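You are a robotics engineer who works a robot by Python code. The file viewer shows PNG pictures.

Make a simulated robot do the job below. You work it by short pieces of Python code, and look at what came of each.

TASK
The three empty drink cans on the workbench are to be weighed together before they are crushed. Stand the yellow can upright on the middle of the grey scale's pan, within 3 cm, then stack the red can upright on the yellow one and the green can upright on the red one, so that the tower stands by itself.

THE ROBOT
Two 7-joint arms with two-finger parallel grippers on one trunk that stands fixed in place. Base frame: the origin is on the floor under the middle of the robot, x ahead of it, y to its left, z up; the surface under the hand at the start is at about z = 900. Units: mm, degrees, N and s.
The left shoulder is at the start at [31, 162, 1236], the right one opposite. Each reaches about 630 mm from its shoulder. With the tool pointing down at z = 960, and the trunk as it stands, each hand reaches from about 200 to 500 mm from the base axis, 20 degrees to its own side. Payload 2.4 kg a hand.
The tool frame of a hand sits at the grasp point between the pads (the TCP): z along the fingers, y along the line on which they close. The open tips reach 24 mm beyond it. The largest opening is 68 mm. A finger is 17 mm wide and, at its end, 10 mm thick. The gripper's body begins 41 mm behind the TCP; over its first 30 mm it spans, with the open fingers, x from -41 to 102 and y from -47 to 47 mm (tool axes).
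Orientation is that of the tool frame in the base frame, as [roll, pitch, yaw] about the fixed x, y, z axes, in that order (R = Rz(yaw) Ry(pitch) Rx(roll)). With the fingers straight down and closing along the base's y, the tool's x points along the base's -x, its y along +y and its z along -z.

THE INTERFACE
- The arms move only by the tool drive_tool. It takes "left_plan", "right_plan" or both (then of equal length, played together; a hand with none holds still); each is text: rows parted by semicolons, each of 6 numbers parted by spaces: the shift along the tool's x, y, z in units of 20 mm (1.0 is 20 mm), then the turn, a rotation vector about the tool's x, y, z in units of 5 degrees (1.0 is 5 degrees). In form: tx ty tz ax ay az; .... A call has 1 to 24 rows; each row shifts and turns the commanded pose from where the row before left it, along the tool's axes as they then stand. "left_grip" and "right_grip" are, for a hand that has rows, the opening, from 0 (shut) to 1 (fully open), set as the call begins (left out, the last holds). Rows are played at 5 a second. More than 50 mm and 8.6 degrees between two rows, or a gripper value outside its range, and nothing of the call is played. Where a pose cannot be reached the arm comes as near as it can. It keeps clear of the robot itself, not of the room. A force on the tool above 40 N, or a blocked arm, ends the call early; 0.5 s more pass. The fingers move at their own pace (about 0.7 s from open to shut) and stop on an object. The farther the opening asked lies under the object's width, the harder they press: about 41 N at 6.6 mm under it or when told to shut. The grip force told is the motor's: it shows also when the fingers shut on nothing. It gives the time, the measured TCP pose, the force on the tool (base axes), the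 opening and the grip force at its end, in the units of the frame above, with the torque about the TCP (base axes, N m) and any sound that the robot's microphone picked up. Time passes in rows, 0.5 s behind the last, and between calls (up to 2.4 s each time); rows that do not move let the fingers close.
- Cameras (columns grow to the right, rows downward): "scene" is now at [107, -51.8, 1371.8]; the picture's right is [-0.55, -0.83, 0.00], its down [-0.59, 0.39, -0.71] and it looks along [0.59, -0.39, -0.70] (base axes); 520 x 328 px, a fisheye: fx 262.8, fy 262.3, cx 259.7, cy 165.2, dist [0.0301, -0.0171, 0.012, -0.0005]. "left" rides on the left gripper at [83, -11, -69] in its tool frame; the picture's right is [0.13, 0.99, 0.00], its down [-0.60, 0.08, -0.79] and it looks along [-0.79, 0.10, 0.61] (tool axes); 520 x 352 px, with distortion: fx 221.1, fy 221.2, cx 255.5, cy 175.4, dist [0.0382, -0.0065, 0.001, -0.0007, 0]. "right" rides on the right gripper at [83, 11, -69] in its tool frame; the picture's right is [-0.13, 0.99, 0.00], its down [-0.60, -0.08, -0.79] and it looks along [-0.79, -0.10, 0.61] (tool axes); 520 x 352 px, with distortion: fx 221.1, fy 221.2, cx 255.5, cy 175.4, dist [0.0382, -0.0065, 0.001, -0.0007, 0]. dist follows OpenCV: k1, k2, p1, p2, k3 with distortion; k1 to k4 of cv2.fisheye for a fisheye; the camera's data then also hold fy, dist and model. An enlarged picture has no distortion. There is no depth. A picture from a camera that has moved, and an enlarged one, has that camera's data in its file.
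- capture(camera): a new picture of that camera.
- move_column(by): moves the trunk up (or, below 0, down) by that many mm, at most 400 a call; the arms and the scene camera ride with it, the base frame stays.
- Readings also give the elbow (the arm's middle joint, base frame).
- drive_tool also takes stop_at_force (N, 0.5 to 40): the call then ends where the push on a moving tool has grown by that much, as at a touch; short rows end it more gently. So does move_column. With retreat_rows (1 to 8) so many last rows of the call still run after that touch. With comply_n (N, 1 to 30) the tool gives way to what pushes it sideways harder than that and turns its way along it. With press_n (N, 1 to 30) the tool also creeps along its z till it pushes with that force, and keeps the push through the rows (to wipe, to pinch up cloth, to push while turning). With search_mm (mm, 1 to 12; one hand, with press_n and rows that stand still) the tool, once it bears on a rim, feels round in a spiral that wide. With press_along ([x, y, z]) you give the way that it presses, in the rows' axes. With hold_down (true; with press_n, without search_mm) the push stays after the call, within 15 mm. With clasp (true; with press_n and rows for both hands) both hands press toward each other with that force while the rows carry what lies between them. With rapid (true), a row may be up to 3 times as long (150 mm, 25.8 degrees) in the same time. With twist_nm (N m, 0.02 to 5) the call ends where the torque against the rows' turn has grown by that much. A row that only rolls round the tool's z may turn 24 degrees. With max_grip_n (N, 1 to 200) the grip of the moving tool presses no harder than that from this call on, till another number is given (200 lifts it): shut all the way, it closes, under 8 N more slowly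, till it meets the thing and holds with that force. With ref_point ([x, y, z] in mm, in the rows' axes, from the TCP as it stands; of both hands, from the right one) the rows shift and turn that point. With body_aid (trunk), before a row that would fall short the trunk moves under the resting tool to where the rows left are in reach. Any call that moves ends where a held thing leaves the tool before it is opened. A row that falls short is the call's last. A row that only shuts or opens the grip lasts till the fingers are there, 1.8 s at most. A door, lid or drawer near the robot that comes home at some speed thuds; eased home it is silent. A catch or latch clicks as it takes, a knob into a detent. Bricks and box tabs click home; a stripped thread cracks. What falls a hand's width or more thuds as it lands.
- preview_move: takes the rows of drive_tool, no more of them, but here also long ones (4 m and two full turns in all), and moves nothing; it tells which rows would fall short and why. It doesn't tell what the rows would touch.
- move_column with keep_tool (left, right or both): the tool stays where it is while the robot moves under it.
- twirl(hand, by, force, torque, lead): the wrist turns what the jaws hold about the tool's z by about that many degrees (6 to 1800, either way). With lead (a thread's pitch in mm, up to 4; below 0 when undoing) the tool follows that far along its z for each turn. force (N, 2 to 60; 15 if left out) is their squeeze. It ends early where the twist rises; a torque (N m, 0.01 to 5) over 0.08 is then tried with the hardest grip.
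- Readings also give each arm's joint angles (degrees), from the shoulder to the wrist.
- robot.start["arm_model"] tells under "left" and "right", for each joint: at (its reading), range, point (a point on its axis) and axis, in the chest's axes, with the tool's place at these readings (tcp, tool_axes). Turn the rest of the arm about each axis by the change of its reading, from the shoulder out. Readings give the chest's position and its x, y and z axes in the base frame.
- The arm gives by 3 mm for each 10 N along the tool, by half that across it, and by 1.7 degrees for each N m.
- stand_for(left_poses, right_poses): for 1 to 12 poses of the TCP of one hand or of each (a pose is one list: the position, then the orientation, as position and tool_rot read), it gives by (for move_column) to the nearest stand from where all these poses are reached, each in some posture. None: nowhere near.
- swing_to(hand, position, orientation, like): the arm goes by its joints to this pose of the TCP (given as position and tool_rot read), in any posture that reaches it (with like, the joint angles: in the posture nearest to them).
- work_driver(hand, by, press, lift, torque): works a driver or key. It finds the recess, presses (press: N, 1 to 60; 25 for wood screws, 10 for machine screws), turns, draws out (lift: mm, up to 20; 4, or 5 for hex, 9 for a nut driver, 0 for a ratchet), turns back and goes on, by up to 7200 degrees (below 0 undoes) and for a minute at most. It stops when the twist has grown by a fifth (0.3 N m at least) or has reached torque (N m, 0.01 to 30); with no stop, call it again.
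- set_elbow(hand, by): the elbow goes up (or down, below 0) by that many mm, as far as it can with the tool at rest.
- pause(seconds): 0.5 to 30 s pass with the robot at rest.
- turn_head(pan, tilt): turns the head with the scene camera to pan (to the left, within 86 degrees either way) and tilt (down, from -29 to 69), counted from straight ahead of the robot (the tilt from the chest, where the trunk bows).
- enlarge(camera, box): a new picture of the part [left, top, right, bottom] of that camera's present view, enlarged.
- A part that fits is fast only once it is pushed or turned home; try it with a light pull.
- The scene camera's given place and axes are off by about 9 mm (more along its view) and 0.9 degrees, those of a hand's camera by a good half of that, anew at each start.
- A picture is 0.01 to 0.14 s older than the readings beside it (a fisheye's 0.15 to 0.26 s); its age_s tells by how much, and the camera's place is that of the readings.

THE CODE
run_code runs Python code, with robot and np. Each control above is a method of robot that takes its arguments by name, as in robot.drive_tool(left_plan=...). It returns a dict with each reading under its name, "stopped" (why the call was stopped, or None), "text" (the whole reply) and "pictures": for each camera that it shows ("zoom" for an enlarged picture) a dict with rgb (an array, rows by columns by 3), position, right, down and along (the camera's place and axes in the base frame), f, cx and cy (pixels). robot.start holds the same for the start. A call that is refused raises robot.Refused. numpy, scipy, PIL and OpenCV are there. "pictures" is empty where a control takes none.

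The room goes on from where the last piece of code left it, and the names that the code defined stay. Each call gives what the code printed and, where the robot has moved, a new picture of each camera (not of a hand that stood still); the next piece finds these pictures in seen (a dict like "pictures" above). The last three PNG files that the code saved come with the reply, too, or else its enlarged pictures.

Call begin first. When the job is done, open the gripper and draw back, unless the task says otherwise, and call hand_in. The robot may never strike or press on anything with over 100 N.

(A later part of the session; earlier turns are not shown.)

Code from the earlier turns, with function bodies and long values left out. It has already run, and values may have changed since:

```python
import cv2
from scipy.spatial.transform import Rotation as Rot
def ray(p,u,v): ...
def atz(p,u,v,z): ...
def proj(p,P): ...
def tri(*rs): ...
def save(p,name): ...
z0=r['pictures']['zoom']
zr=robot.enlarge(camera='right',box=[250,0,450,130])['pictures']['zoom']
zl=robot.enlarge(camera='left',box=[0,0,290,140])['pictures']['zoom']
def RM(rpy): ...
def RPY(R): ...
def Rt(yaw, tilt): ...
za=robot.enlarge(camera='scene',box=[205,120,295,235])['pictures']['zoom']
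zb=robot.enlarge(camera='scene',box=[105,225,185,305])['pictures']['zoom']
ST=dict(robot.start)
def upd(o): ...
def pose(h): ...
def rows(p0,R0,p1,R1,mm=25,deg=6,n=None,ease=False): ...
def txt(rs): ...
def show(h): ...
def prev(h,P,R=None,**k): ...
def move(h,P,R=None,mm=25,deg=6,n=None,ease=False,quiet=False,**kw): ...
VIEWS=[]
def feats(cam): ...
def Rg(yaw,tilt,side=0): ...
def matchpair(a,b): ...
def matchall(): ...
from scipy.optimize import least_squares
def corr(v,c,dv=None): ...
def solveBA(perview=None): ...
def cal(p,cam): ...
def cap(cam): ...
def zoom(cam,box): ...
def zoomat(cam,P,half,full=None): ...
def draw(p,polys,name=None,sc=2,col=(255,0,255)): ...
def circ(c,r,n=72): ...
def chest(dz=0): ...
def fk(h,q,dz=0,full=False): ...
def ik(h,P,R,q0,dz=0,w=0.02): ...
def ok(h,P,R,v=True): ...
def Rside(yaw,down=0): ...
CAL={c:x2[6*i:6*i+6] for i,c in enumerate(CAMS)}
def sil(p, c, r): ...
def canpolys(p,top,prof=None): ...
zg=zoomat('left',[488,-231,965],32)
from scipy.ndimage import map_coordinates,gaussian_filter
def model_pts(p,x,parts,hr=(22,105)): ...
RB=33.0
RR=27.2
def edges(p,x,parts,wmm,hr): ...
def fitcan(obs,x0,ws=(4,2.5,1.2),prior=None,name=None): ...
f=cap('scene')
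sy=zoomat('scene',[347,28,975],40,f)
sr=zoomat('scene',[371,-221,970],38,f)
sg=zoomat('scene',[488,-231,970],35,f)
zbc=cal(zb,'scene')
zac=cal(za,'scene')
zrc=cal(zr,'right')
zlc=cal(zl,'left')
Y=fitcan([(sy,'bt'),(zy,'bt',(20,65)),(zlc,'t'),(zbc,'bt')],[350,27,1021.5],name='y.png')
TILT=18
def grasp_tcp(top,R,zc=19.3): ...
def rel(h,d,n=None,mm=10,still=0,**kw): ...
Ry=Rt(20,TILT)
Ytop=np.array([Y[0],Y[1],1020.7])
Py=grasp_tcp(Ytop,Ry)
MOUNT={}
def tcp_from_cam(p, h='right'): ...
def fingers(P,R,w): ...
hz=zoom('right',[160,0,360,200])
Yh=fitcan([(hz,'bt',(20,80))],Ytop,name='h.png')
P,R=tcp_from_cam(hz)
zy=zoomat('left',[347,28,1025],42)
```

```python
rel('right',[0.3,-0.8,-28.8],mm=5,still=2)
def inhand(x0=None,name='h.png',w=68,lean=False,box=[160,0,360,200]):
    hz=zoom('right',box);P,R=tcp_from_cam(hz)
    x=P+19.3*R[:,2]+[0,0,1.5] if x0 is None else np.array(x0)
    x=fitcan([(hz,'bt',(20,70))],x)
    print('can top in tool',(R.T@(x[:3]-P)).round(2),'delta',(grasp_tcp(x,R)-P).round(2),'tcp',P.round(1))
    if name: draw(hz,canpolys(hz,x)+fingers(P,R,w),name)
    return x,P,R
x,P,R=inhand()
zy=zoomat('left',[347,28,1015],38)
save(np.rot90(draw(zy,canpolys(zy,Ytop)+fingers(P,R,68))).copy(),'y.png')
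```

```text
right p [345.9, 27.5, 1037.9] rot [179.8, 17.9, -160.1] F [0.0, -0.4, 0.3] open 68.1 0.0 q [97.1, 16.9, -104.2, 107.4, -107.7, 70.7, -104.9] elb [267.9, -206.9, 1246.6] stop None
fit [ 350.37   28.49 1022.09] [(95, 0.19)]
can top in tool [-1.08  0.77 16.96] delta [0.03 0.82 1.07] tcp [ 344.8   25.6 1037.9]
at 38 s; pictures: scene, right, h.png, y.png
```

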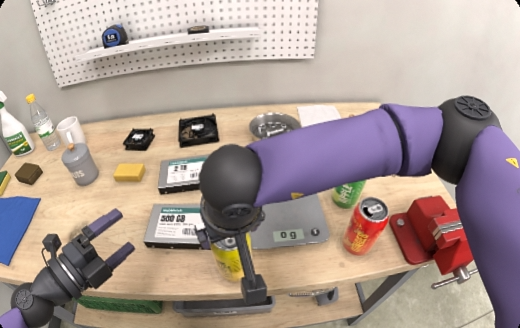

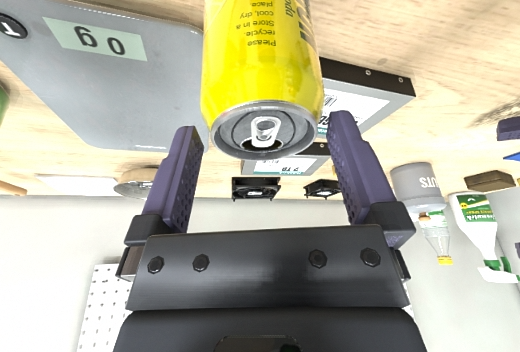

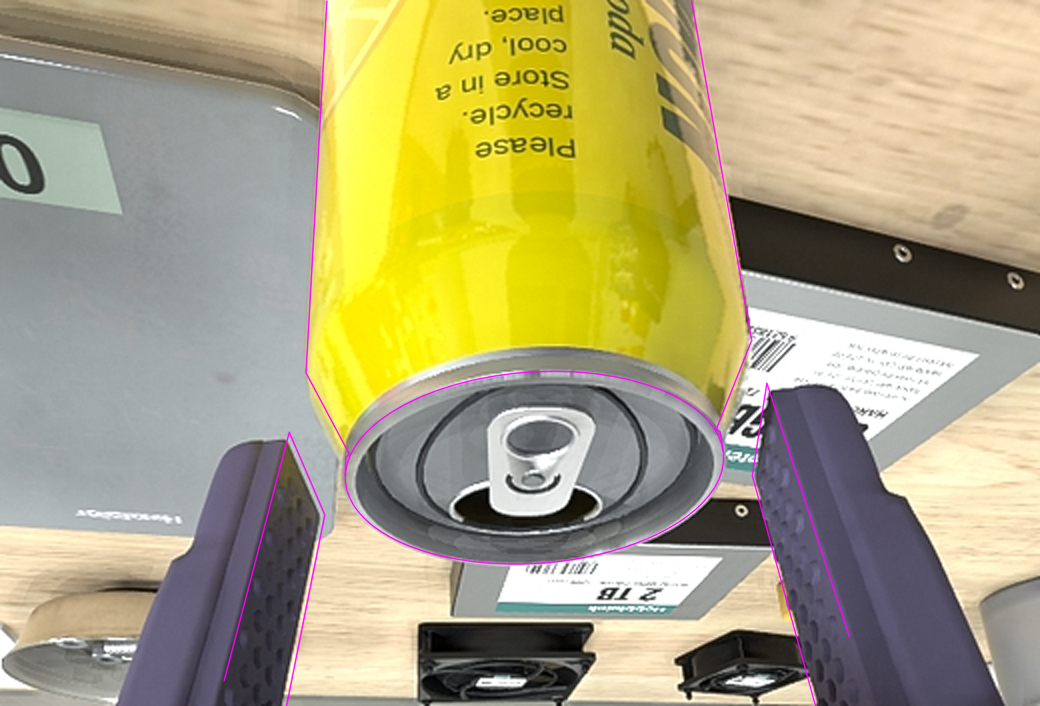

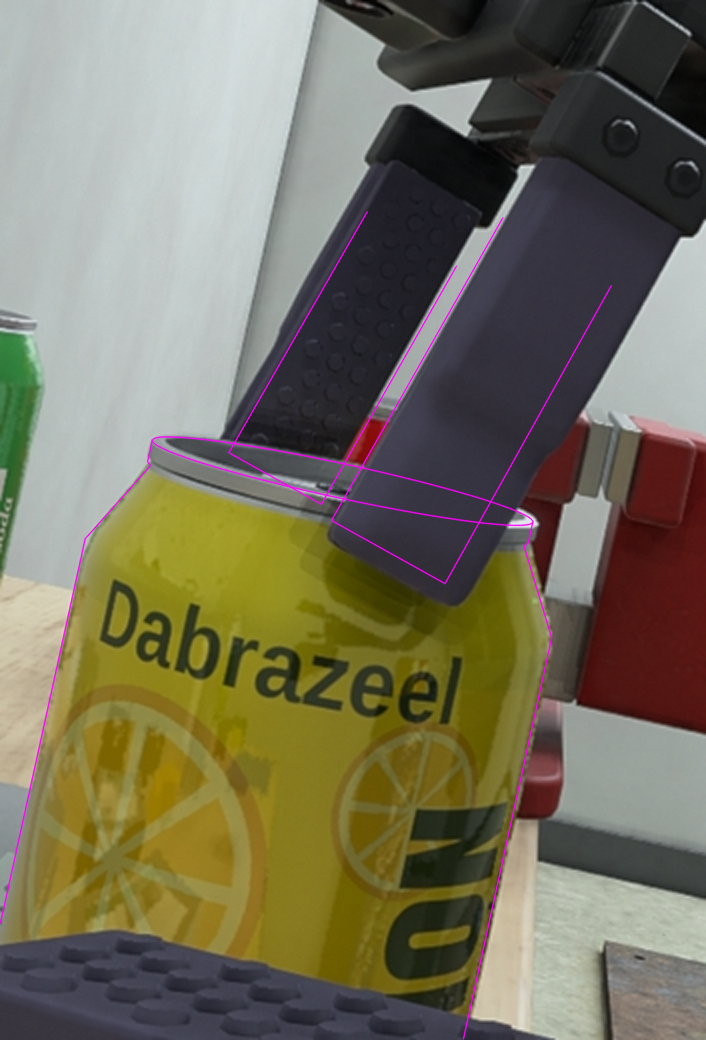

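```python
rel('right',R[:,1]*1.2,still=2)
x,P,R=inhand(name=None)
o=upd(robot.drive_tool(right_plan=txt([[0]*6]*10),right_grip=0.0,max_grip_n=6));show('right')
x,P,R=inhand(w=ST['right_opening'])
zy=zoomat('left',[347,28,1015],38)
save(np.rot90(draw(zy,canpolys(zy,Ytop))).copy(),'y.png')
```

```text
right p [345.1, 27.4, 1037.2] rot [179.8, 17.9, -160.1] F [0.0, 0.1, -0.1] open 68.1 0.0 q [97.0, 16.6, -104.3, 107.3, -107.8, 70.7, -104.7] elb [267.2, -206.4, 1248.6] stop None
fit [ 351.24   29.16 1022.09] [(96, 0.21)]
can top in tool [-1.47 -0.65 16.19] delta [ 0.64 -0.47  1.91] tcp [ 345.1   27.5 1037.1]
right p [345.8, 27.3, 1038.8] rot [-179.9, 18.0, -160.1] F [0.1, 0.1, 2.1] open 57.9 6.9 q [97.1, 16.5, -104.2, 107.3, -107.7, 70.9, -104.6] elb [270.6, -206.9, 1249.9] stop None
fit [ 350.52   29.75 1022.48] [(99, 0.18)]
can top in tool [-1.68 -0.8  17.07] delta [ 1.13 -0.44  1.14] tcp [ 343.8   28.2 1038.2]
at 42 s; pictures: scene, right, h.png, y.png
```

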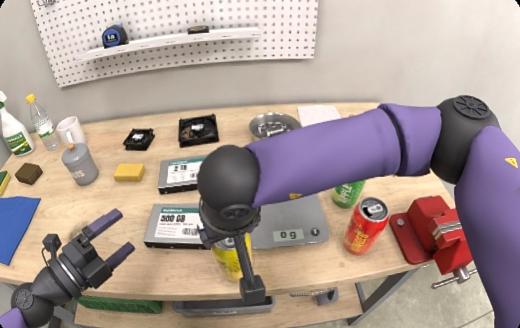

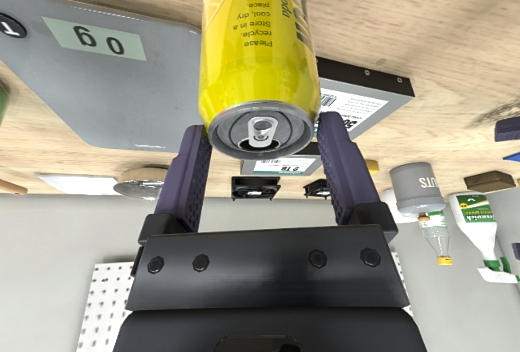

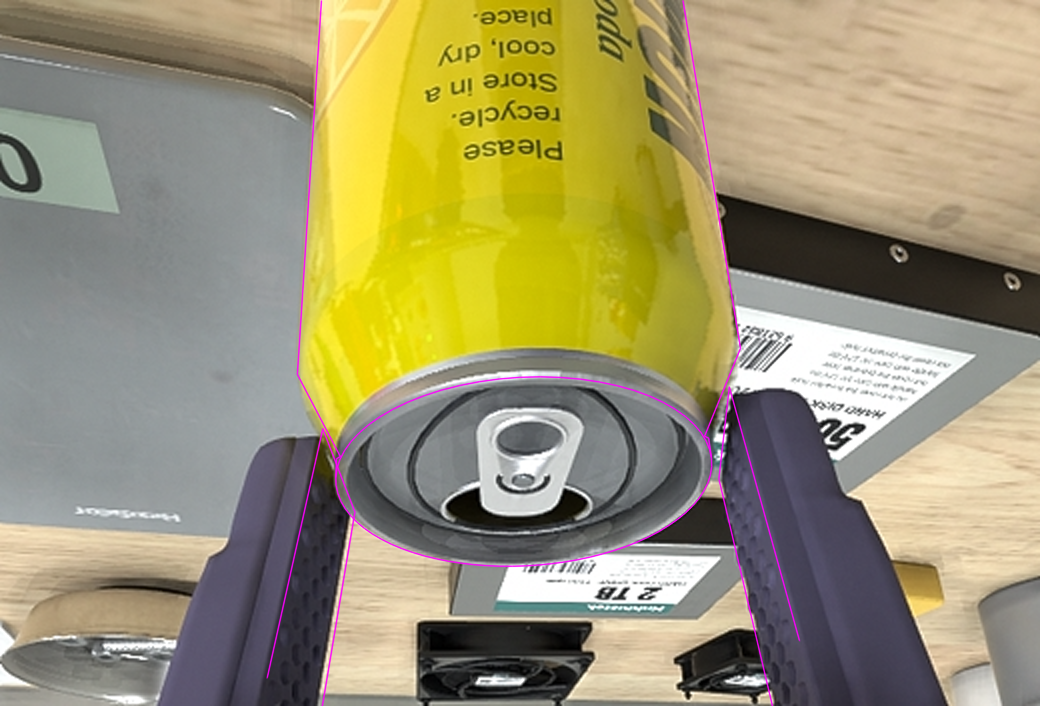

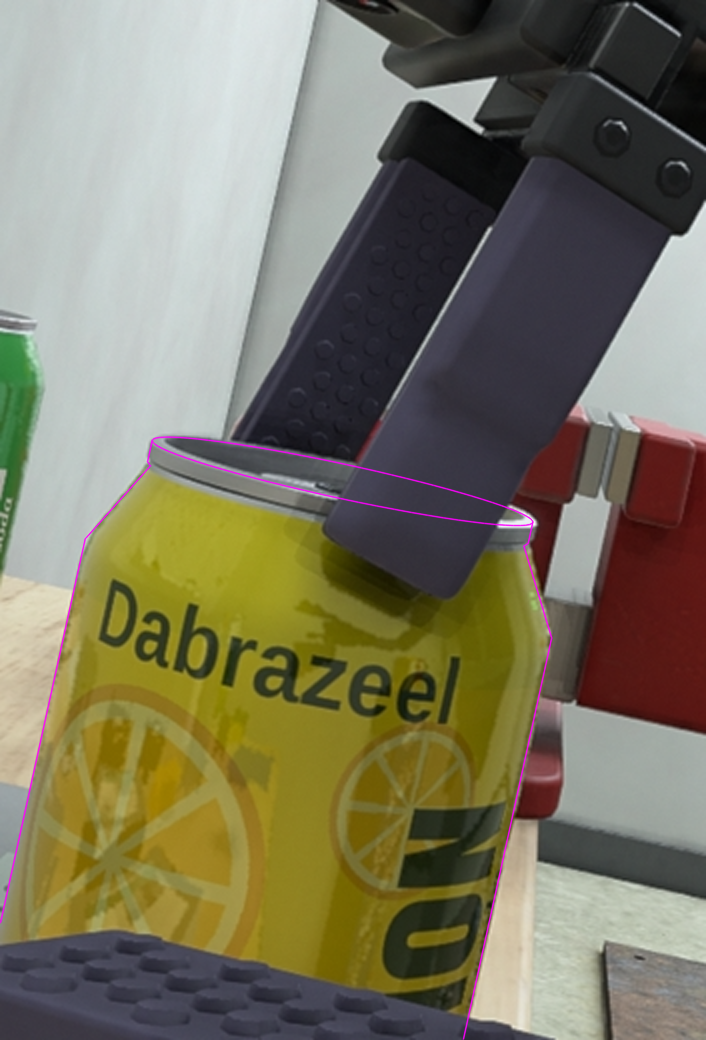

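```python
rel('right',[0,0,8],mm=2,still=3)
x,P,R=inhand(w=ST['right_opening'])
zy=zoomat('left',[347,28,980],62)
save(np.rot90(draw(zy,canpolys(zy,Ytop+[0,0,7]))).copy(),'y.png')
```

```text
right p [344.6, 28.0, 1044.7] rot [-179.9, 18.0, -160.1] F [-0.5, -0.5, -0.2] open 57.3 4.2 q [98.1, 16.7, -103.5, 107.8, -106.6, 71.7, -104.8] elb [267.1, -207.7, 1251.7] stop None
fit [ 351.04   29.69 1028.49] [(92, 0.38)]
can top in tool [-0.59 -1.52 18.19] delta [ 0.72 -1.35 -0.26] tcp [ 344.7   29.  1045.6]
at 44 s; pictures: scene, right, h.png, y.png
```

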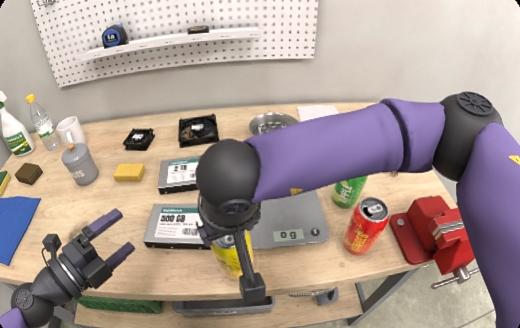

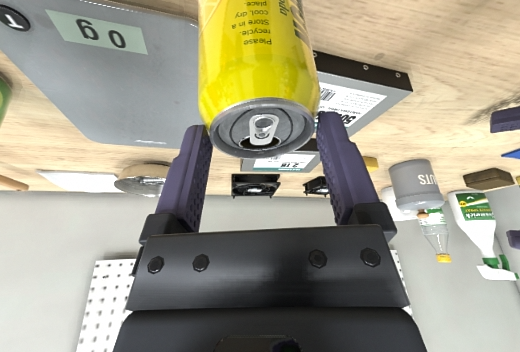

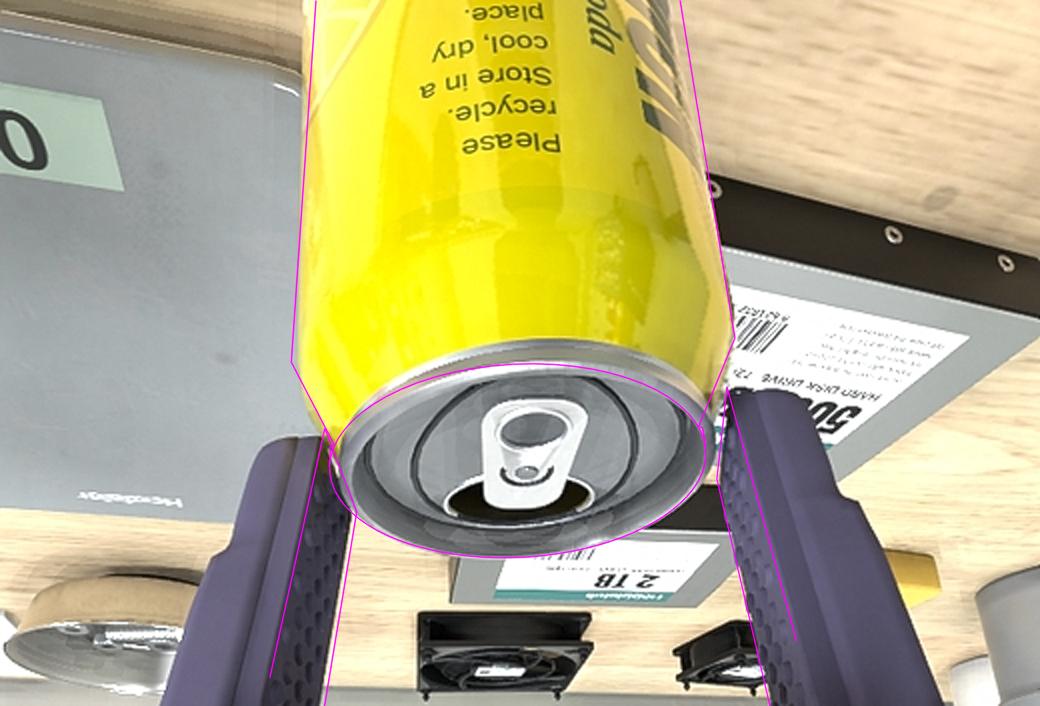

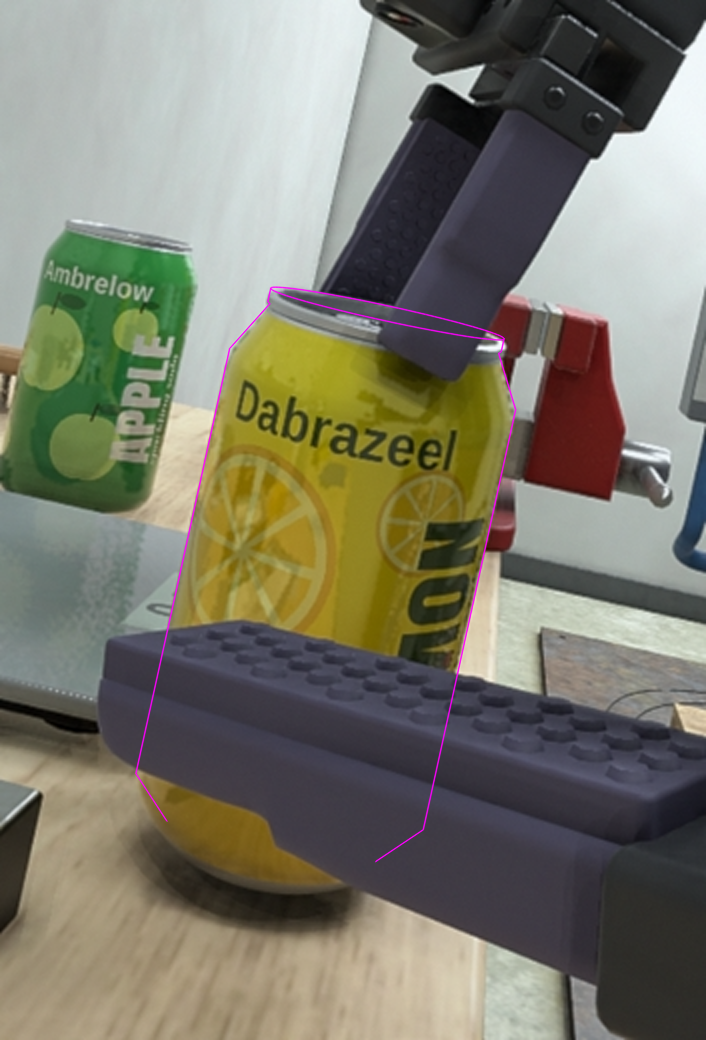

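```python
upd(robot.pause(seconds=2));show('right')
hz=zoom('right',[160,0,360,200]);P,R=tcp_from_cam(hz)
x=fitcan([(hz,'bt',(20,70))],np.r_[x[:3],0,0]);print('tool',R.T@(x[:3]-P),'lean in tool y',np.r_[x[3:],0]@R[:,1])
rel('right',[0,0,-6.0],mm=1.5,still=2)
x,P,R=inhand(w=ST['right_opening'])
```

```text
right p [344.6, 28.0, 1044.7] rot [-179.9, 18.0, -160.1] F [0.2, -1.7, 0.1] open 57.3 4.5 q [98.1, 16.7, -103.5, 107.8, -106.6, 71.7, -104.8] elb [267.1, -207.7, 1251.7] stop None
fit [ 350.2    31.36 1028.25    4.48   -5.06] [(99, 0.21)]
tool [-0.31319044  0.356435   18.3408137 ] lean in tool y -6.290341947050794
right p [345.4, 28.0, 1039.9] rot [-179.9, 18.0, -160.1] F [0.3, 0.8, 1.8] open 57.3 3.8 q [97.4, 16.4, -104.0, 107.3, -107.4, 71.2, -104.7] elb [267.4, -205.0, 1250.1] stop None
fit [ 350.3    27.63 1024.53] [(88, 0.35)]
can top in tool [-0.51 -1.47 18.2 ] delta [ 0.64 -1.33 -0.3 ] tcp [ 344.    26.9 1041.7]
at 47 s; pictures: scene, right, h.png
```

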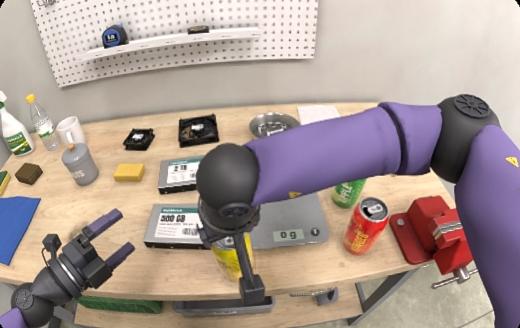

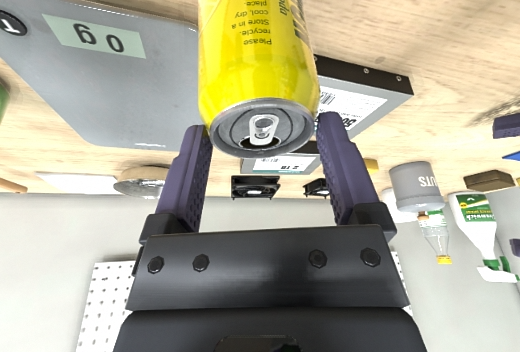

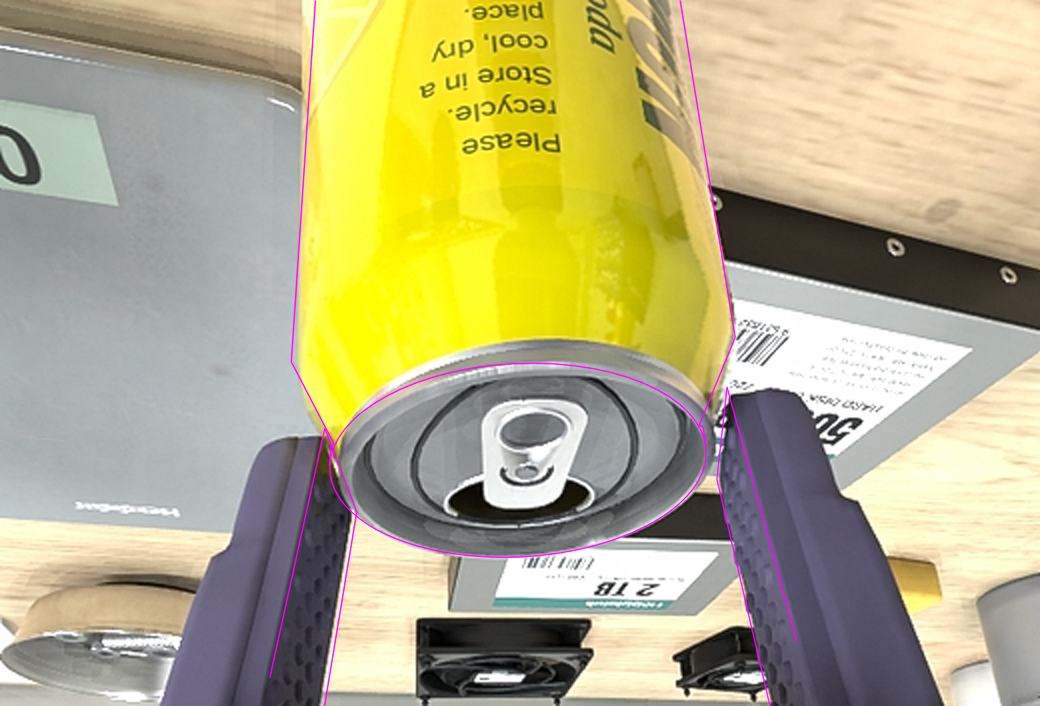

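```python
o=upd(robot.drive_tool(right_plan=txt([[0]*6]*6),right_grip=1.0));show('right')
upd(robot.pause(seconds=1.5))
x,P,R=inhand(w=ST['right_opening'])
zy=zoomat('left',[347,28,1015],38)
save(np.rot90(draw(zy,canpolys(zy,Ytop))).copy(),'y.png')
```

```text
right p [345.2, 27.7, 1039.5] rot [179.8, 18.1, -160.1] F [-0.3, -0.1, -0.6] open 68.0 0.0 q [97.3, 16.6, -103.9, 107.6, -107.5, 71.1, -104.6] elb [265.7, -203.0, 1248.6] stop None
fit [ 351.16   25.18 1023.45] [(96, 0.26)]
can top in tool [-0.57 -3.94 18.86] delta [ 1.73 -3.56 -0.91] tcp [ 343.8   26.6 1041.2]
at 50 s; pictures: scene, right, h.png, y.png
```

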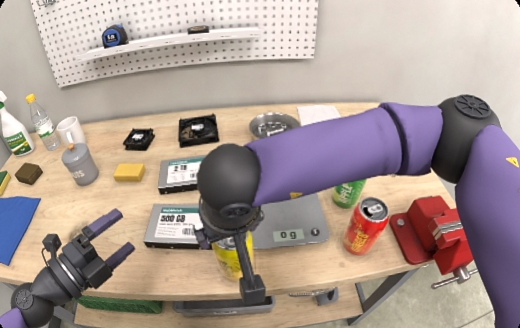

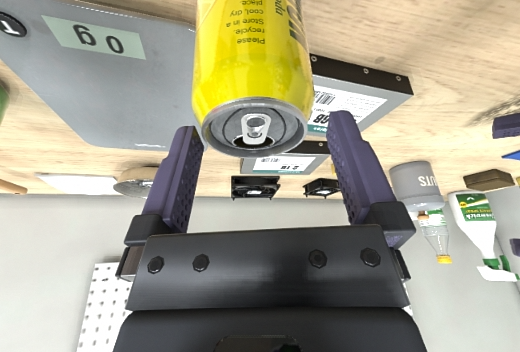

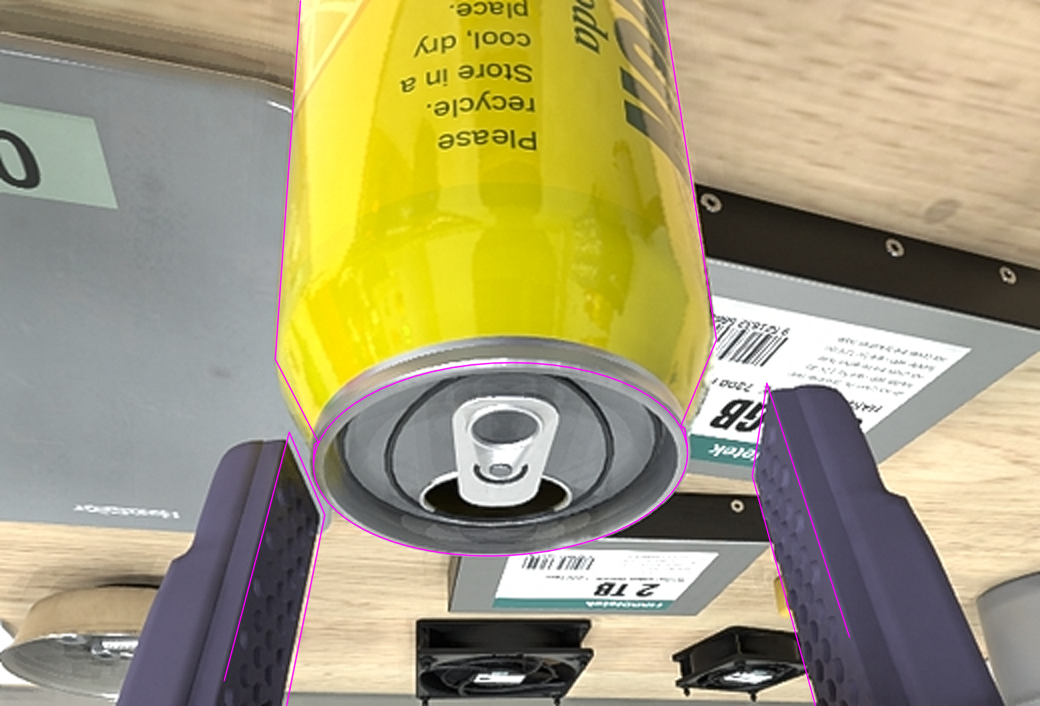

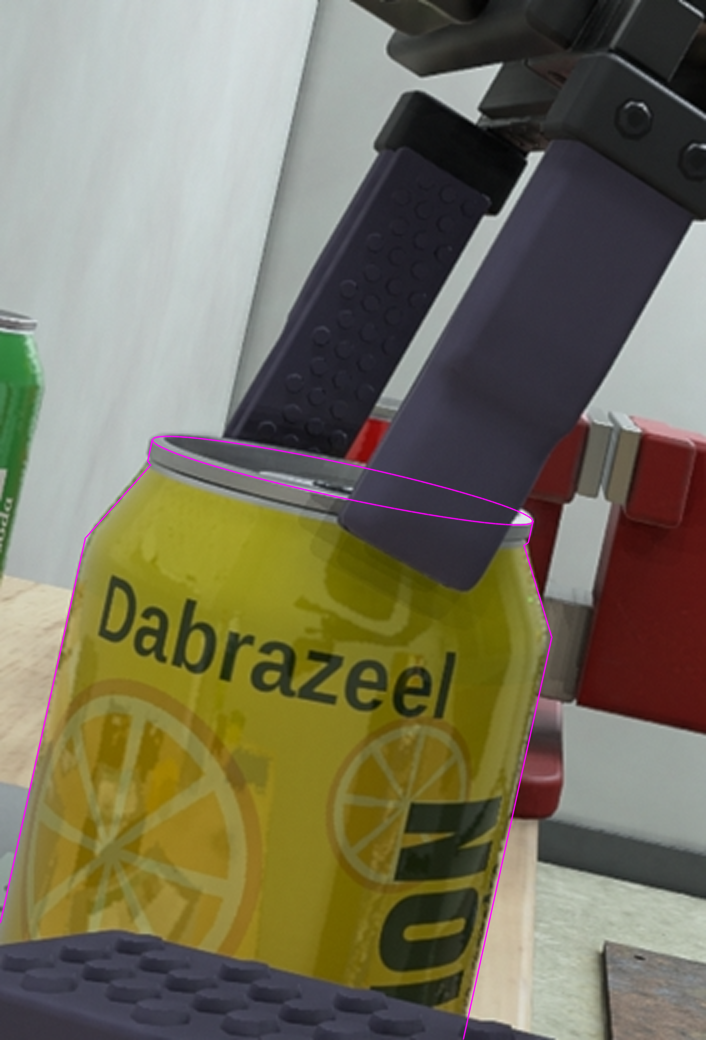

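```python
WANT=np.array([-0.5,-0.7,20.0])
def align(tol=0.5,maxit=4):
    for i in range(maxit):
        x,P,R=inhand(name=None)
        d=R@(R.T@(x[:3]-P)-WANT)
        if np.abs(d).max()<tol: break
        assert np.linalg.norm(d)<8
        rel('right',d,mm=2,still=2)
    return x,P,R
x,P,R=align()
o=upd(robot.drive_tool(right_plan=txt([[0]*6]*10),right_grip=0.0,max_grip_n=7));show('right')
x,P,R=inhand(w=ST['right_opening'])
zy=zoomat('left',[347,28,1015],38)
save(np.rot90(draw(zy,[])).copy(),'y.png')
```

```text
fit [ 351.33   25.16 1023.25] [(98, 0.26)]
can top in tool [-0.67 -4.02 19.09] delta [ 1.91 -3.58 -1.11] tcp [ 343.8   26.6 1041.2]
right p [345.7, 25.1, 1040.1] rot [179.8, 18.1, -160.1] F [0.0, 0.7, 0.1] open 68.0 0.1 q [97.4, 17.4, -104.0, 107.8, -107.4, 71.0, -105.1] elb [267.8, -209.0, 1249.3] stop None
fit [ 351.05   26.47 1021.8 ] [(95, 0.23)]
can top in tool [-0.37 -0.46 19.78] delta [ 0.63 -0.26 -1.84] tcp [ 344.8   24.6 1040.5]
right p [345.8, 25.1, 1043.2] rot [-179.8, 18.1, -159.9] F [0.0, 0.0, 2.3] open 55.8 7.9 q [97.6, 17.1, -104.0, 107.9, -107.6, 71.2, -104.7] elb [265.8, -208.5, 1250.5] stop None
fit [ 350.57   25.48 1022.89] [(96, 0.15)]
can top in tool [-0.2  -0.86 20.03] delta [ 0.69 -0.67 -2.13] tcp [ 344.2   24.2 1041.8]
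at 54 s; pictures: scene, right, h.png, y.png
```

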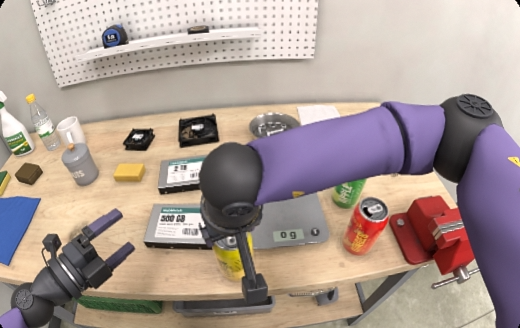

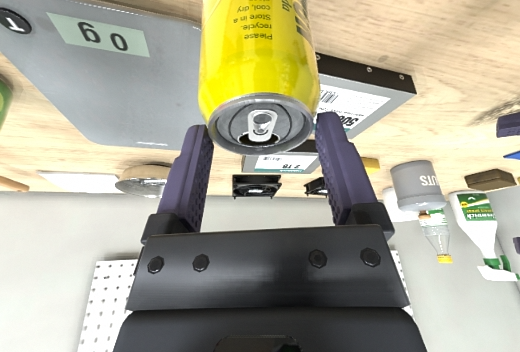

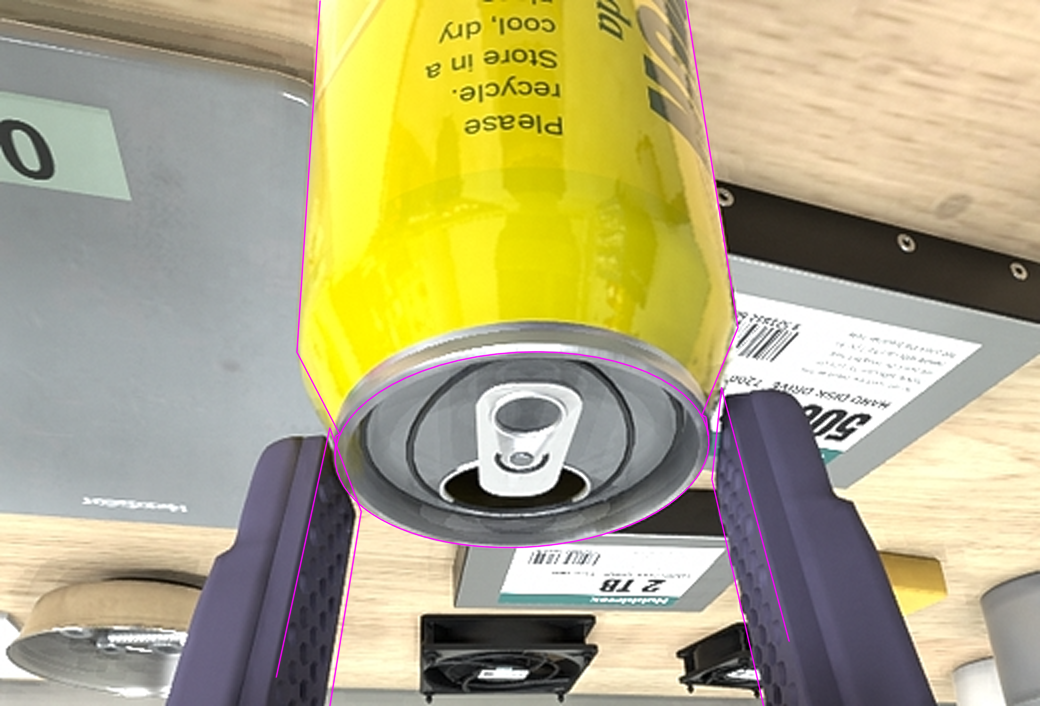

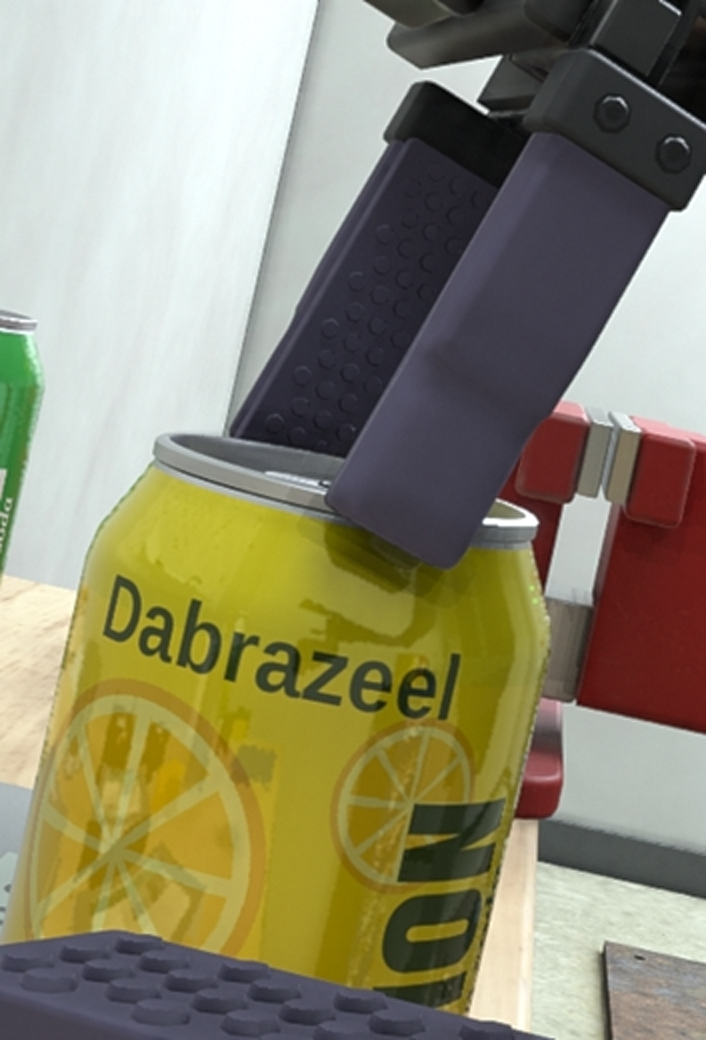

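```python
o=upd(robot.drive_tool(right_plan=txt([[0]*6]*6),right_grip=1.0));show('right')
UP=np.array([-np.sin(np.radians(TILT)),0,-np.cos(np.radians(TILT))])
def want(depth): return np.array([-0.3,-0.75,20.0])+UP*depth
def inhand(depth,name='h.png',w=68,box=[160,0,360,220],lean=False,x0=None):
    hz=zoom('right',box);P,R=tcp_from_cam(hz)
    x=P+R@(want(depth) if x0 is None else x0)
    x=fitcan([(hz,'bt',(20,70))],np.r_[x,0,0] if lean else x,prior=[20,20,20,5,5] if lean else None)
    t=R.T@(x[:3]-P)
    print('can top in tool',t.round(2),'off',(t-want(depth)).round(2),'tcp',P.round(1))
    if name: draw(hz,canpolys(hz,x[:3])+fingers(P,R,w),name)
    return x,P,R
def align(depth,tol=0.35,maxit=4,nxt=None):
    for i in range(maxit):
        x,P,R=inhand(depth,name=None)
        e=R.T@(x[:3]-P)-want(depth);d=R@e
        if abs(e[1])<tol and np.abs(e).max()<1.0: break
        assert np.linalg.norm(d)<8
        rel('right',d,mm=2,still=2)
    return x,P,R
x,P,R=align(0)
rel('right',[0,0,-7],mm=1.5,still=2)
x,P,R=align(7)
x,P,R=inhand(7)
```

```text
right p [345.4, 25.6, 1040.3] rot [179.7, 18.4, -160.1] F [0.3, -1.4, 0.2] open 67.8 0.2 q [97.4, 17.5, -104.0, 108.1, -107.8, 70.8, -104.8] elb [267.8, -210.1, 1248.8] stop None
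fit [ 350.66   26.38 1022.52] [(94, 0.28)]
can top in tool [-0.34 -0.84 19.84] off [-0.04 -0.09 -0.16] tcp [ 344.2   24.9 1041.2]
right p [345.5, 25.6, 1033.4] rot [179.7, 18.3, -160.1] F [-0.2, 0.8, 0.5] open 67.8 0.0 q [96.5, 17.3, -104.6, 107.7, -108.8, 70.2, -104.6] elb [265.9, -208.5, 1246.0] stop None
fit [ 351.81   26.17 1021.29] [(94, 0.15)]
can top in tool [-1.88 -0.51 13.19] off [ 0.58  0.24 -0.15] tcp [ 346.1   24.6 1033.2]
fit [ 351.83   26.17 1021.17] [(92, 0.15)]
can top in tool [-1.86 -0.53 13.31] off [ 0.6   0.22 -0.04] tcp [ 346.1   24.6 1033.2]
at 57 s; pictures: scene, right, h.png
```

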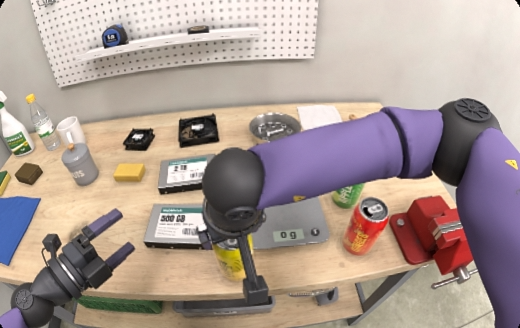

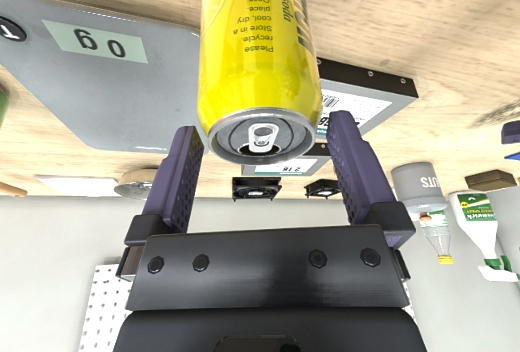

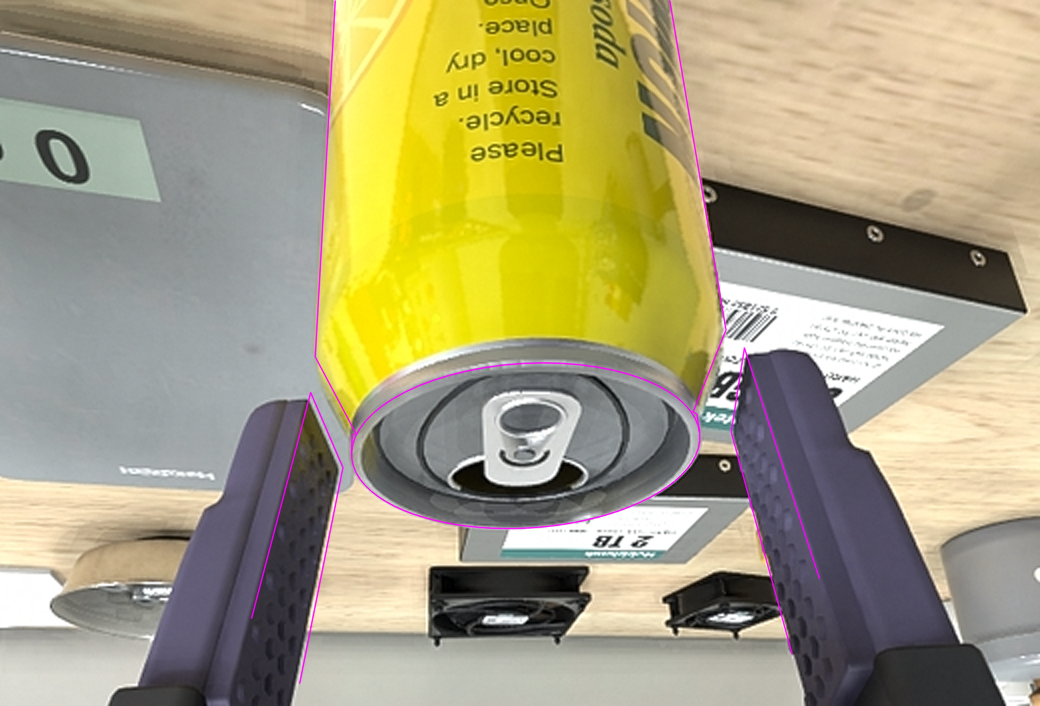

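```python
rel('right',[0,0,-7],mm=1,still=2,stop_at_force=3)
x,P,R=inhand(14,name=None)
if not ST['stopped']:
    rel('right',[0,0,-8],mm=1,still=2,stop_at_force=3)
x,P,R=inhand(22)
zy=zoomat('left',[347,28,1005],42)
save(np.rot90(draw(zy,[])).copy(),'y.png')
```

```text
right p [346.8, 26.1, 1027.5] rot [179.7, 18.3, -160.1] F [1.0, -0.1, -0.2] open 67.8 0.1 q [95.7, 17.1, -105.2, 107.2, -109.9, 69.6, -104.5] elb [267.3, -209.5, 1244.4] stop None
fit [ 350.98   26.6  1023.09] [(84, 0.21)]
can top in tool [-4.04 -0.62  5.2 ] off [ 0.58  0.13 -1.48] tcp [ 345.6   25.3 1026.8]
right p [346.4, 25.4, 1019.6] rot [179.7, 18.3, -160.1] F [-1.2, 0.3, -0.2] open 67.8 0.1 q [94.7, 16.9, -106.0, 107.1, -111.2, 69.0, -103.9] elb [266.2, -209.4, 1240.3] stop None
fit [ 350.53   26.96 1022.86] [(96, 0.19)]
can top in tool [-6.88 -0.57 -0.33] off [0.21 0.18 0.59] tcp [ 344.3   25.3 1020.4]
at 61 s; pictures: scene, right, h.png, y.png
```

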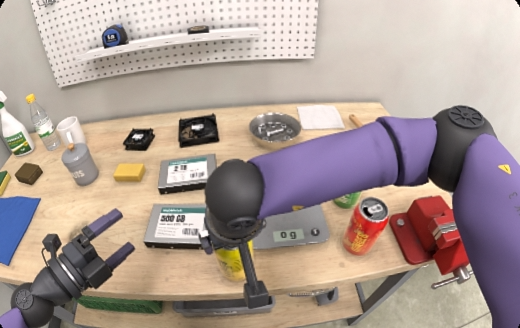

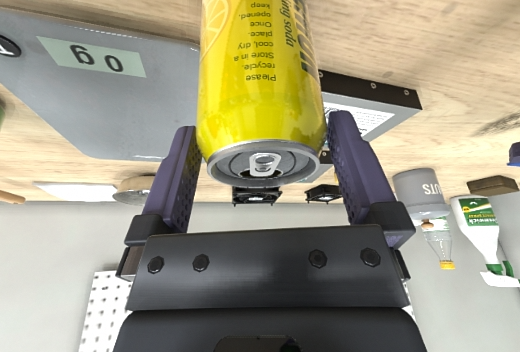

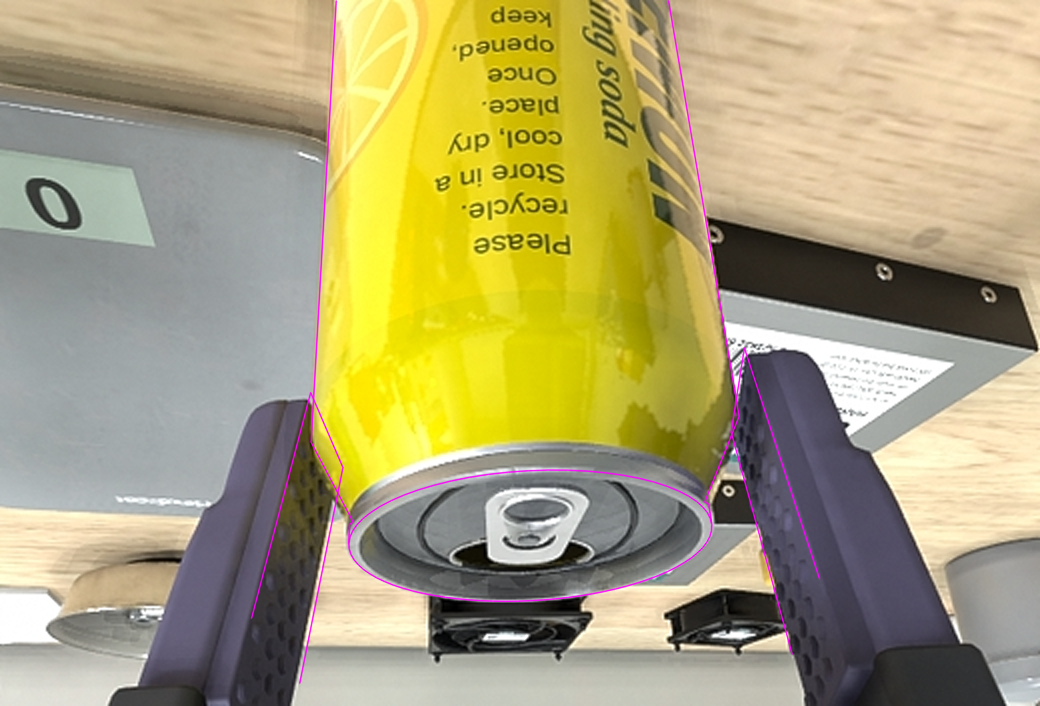

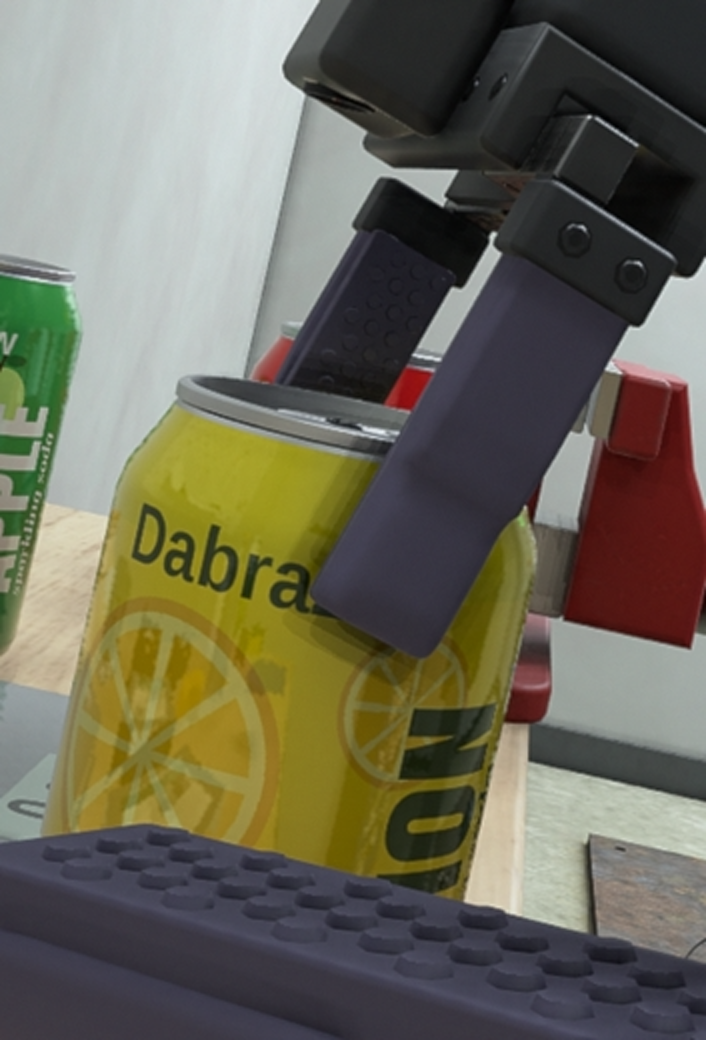

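```python
rel('right',[0,0,-4],mm=1,still=2,stop_at_force=3)
o=upd(robot.drive_tool(right_plan=txt([[0]*6]*8),right_grip=0.0,max_grip_n=4));show('right')
x,P,R=inhand(26,name=None);t0=R.T@(x[:3]-P);print('can top z at grip',x[2],'tcp',P,ST['right_position'])
h0=zoom('right',[160,0,360,220])
rel('right',[0,0,8],mm=2,still=3)
x,P,R=inhand(26,w=ST['right_opening'])
h1=zoom('right',[160,0,360,220])
save(np.hstack([h0['rgb'],h1['rgb']]),'cmp.png')
```

```text
right p [345.2, 25.8, 1015.4] rot [179.7, 18.4, -160.1] F [0.5, -0.1, 0.1] open 67.8 0.0 q [94.1, 16.8, -106.4, 106.7, -111.9, 68.6, -103.8] elb [265.2, -207.5, 1231.8] stop None
right p [345.1, 25.7, 1015.7] rot [179.8, 18.2, -160.0] F [0.1, 0.3, 0.2] open 64.2 5.0 q [94.2, 16.7, -106.3, 106.6, -111.5, 68.8, -104.0] elb [268.3, -207.3, 1234.6] stop None
fit [ 350.98   26.18 1021.75] [(96, 0.22)]
can top in tool [-7.77 -0.3  -4.91] off [ 0.57  0.45 -0.18] tcp [ 345.4   24.5 1014.7]
can top z at grip 1021.749094545114 tcp [ 345.36236825   24.48612322 1014.67295092] [345.1, 25.7, 1015.7]
right p [345.7, 25.1, 1022.5] rot [179.8, 18.2, -160.0] F [-0.3, 0.3, -0.1] open 64.2 5.7 q [95.2, 17.0, -105.5, 107.2, -110.3, 69.6, -104.2] elb [268.0, -207.1, 1241.6] stop None
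fit [ 350.04   26.07 1031.42] [(96, 0.19)]
can top in tool [-7.78 -0.35 -4.92] off [ 0.56  0.4  -0.19] tcp [ 344.4   24.4 1024.3]
at 67 s; pictures: scene, right, h.png, cmp.png
```

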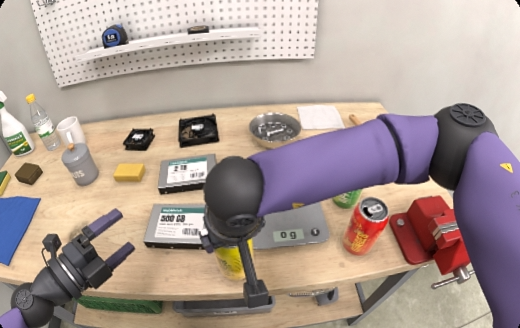

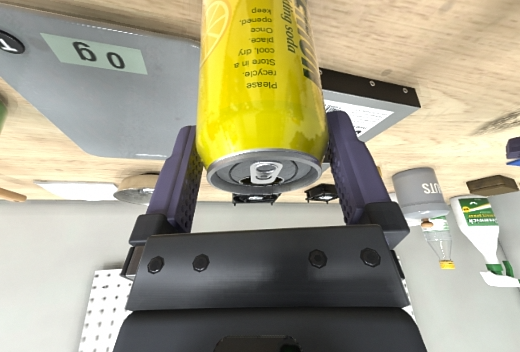

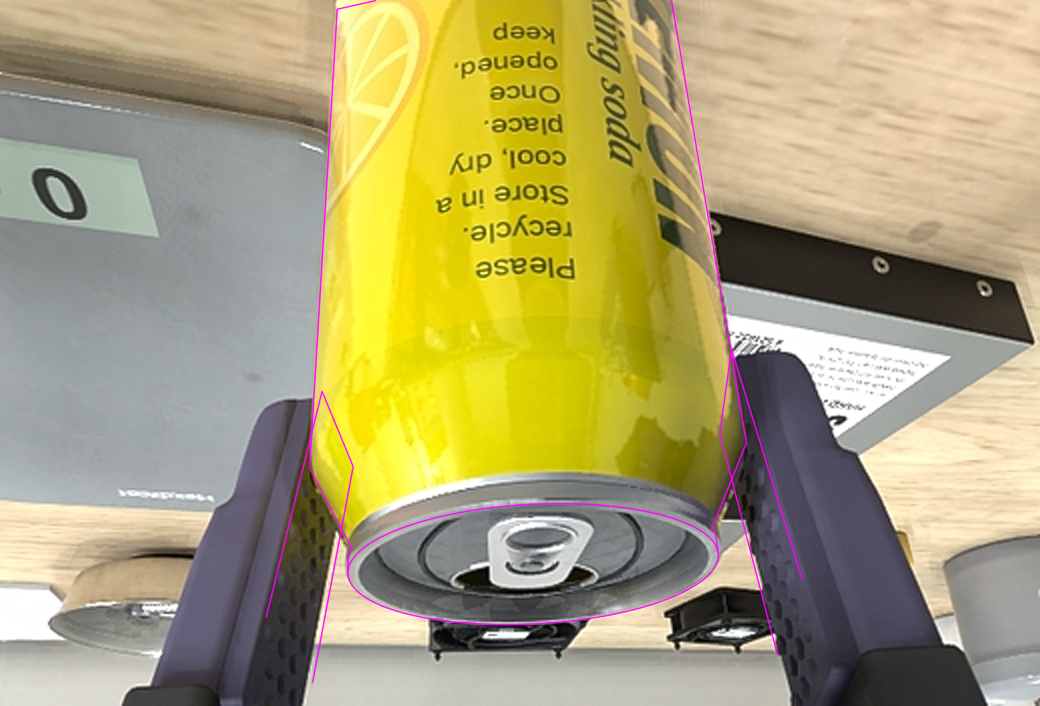

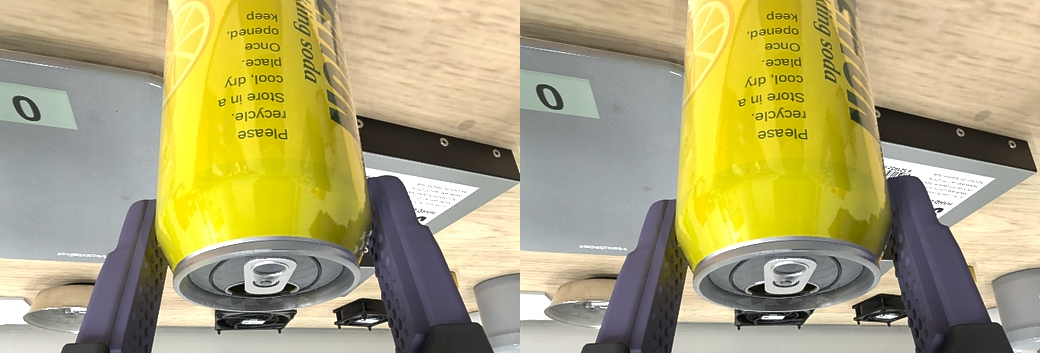

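```python
rel('right',[0,0,52],mm=8,still=1)
v=VIEWS[11];f11=cal(v['full'],'scene')
z0c=cal(z0,'scene');zlc=cal(zl,'left')
def ortho(p,x0,x1,y0,y1,z,res=0.5):
    xs=np.arange(x1,x0,-res);ys=np.arange(y1,y0,-res)
    Yg,Xg=np.meshgrid(ys,xs);uv=proj(p,np.c_[Xg.ravel(),Yg.ravel(),np.full(Xg.size,z)]).reshape(*Xg.shape,2).astype(np.float32)
    return cv2.remap(p['rgb'],uv[...,0],uv[...,1],cv2.INTER_CUBIC)
ims=[ortho(p,350,620,-200,40,918) for p in (z0c,zlc)]
for im in ims:
    for xx in range(360,620,20): cv2.line(im,(0,int((620-xx)*2)),(8,int((620-xx)*2)),(255,0,0),1);cv2.putText(im,str(xx),(10,int((620-xx)*2)+4),0,0.35,(255,0,0))
    for yy in range(-180,40,20): cv2.line(im,(int((40-yy)*2),0),(int((40-yy)*2),8),(255,0,0),1);cv2.putText(im,str(yy),(int((40-yy)*2)-12,20),0,0.35,(255,0,0))
save(np.hstack(ims),'o.png')
```

```text
right p [346.0, 25.7, 1075.8] rot [179.8, 18.1, -160.0] F [0.1, 0.3, 0.3] open 64.2 5.3 q [101.5, 18.3, -100.1, 108.8, -101.9, 74.4, -106.8] elb [265.0, -213.1, 1267.8] stop None
at 69 s; pictures: scene, right, o.png
```

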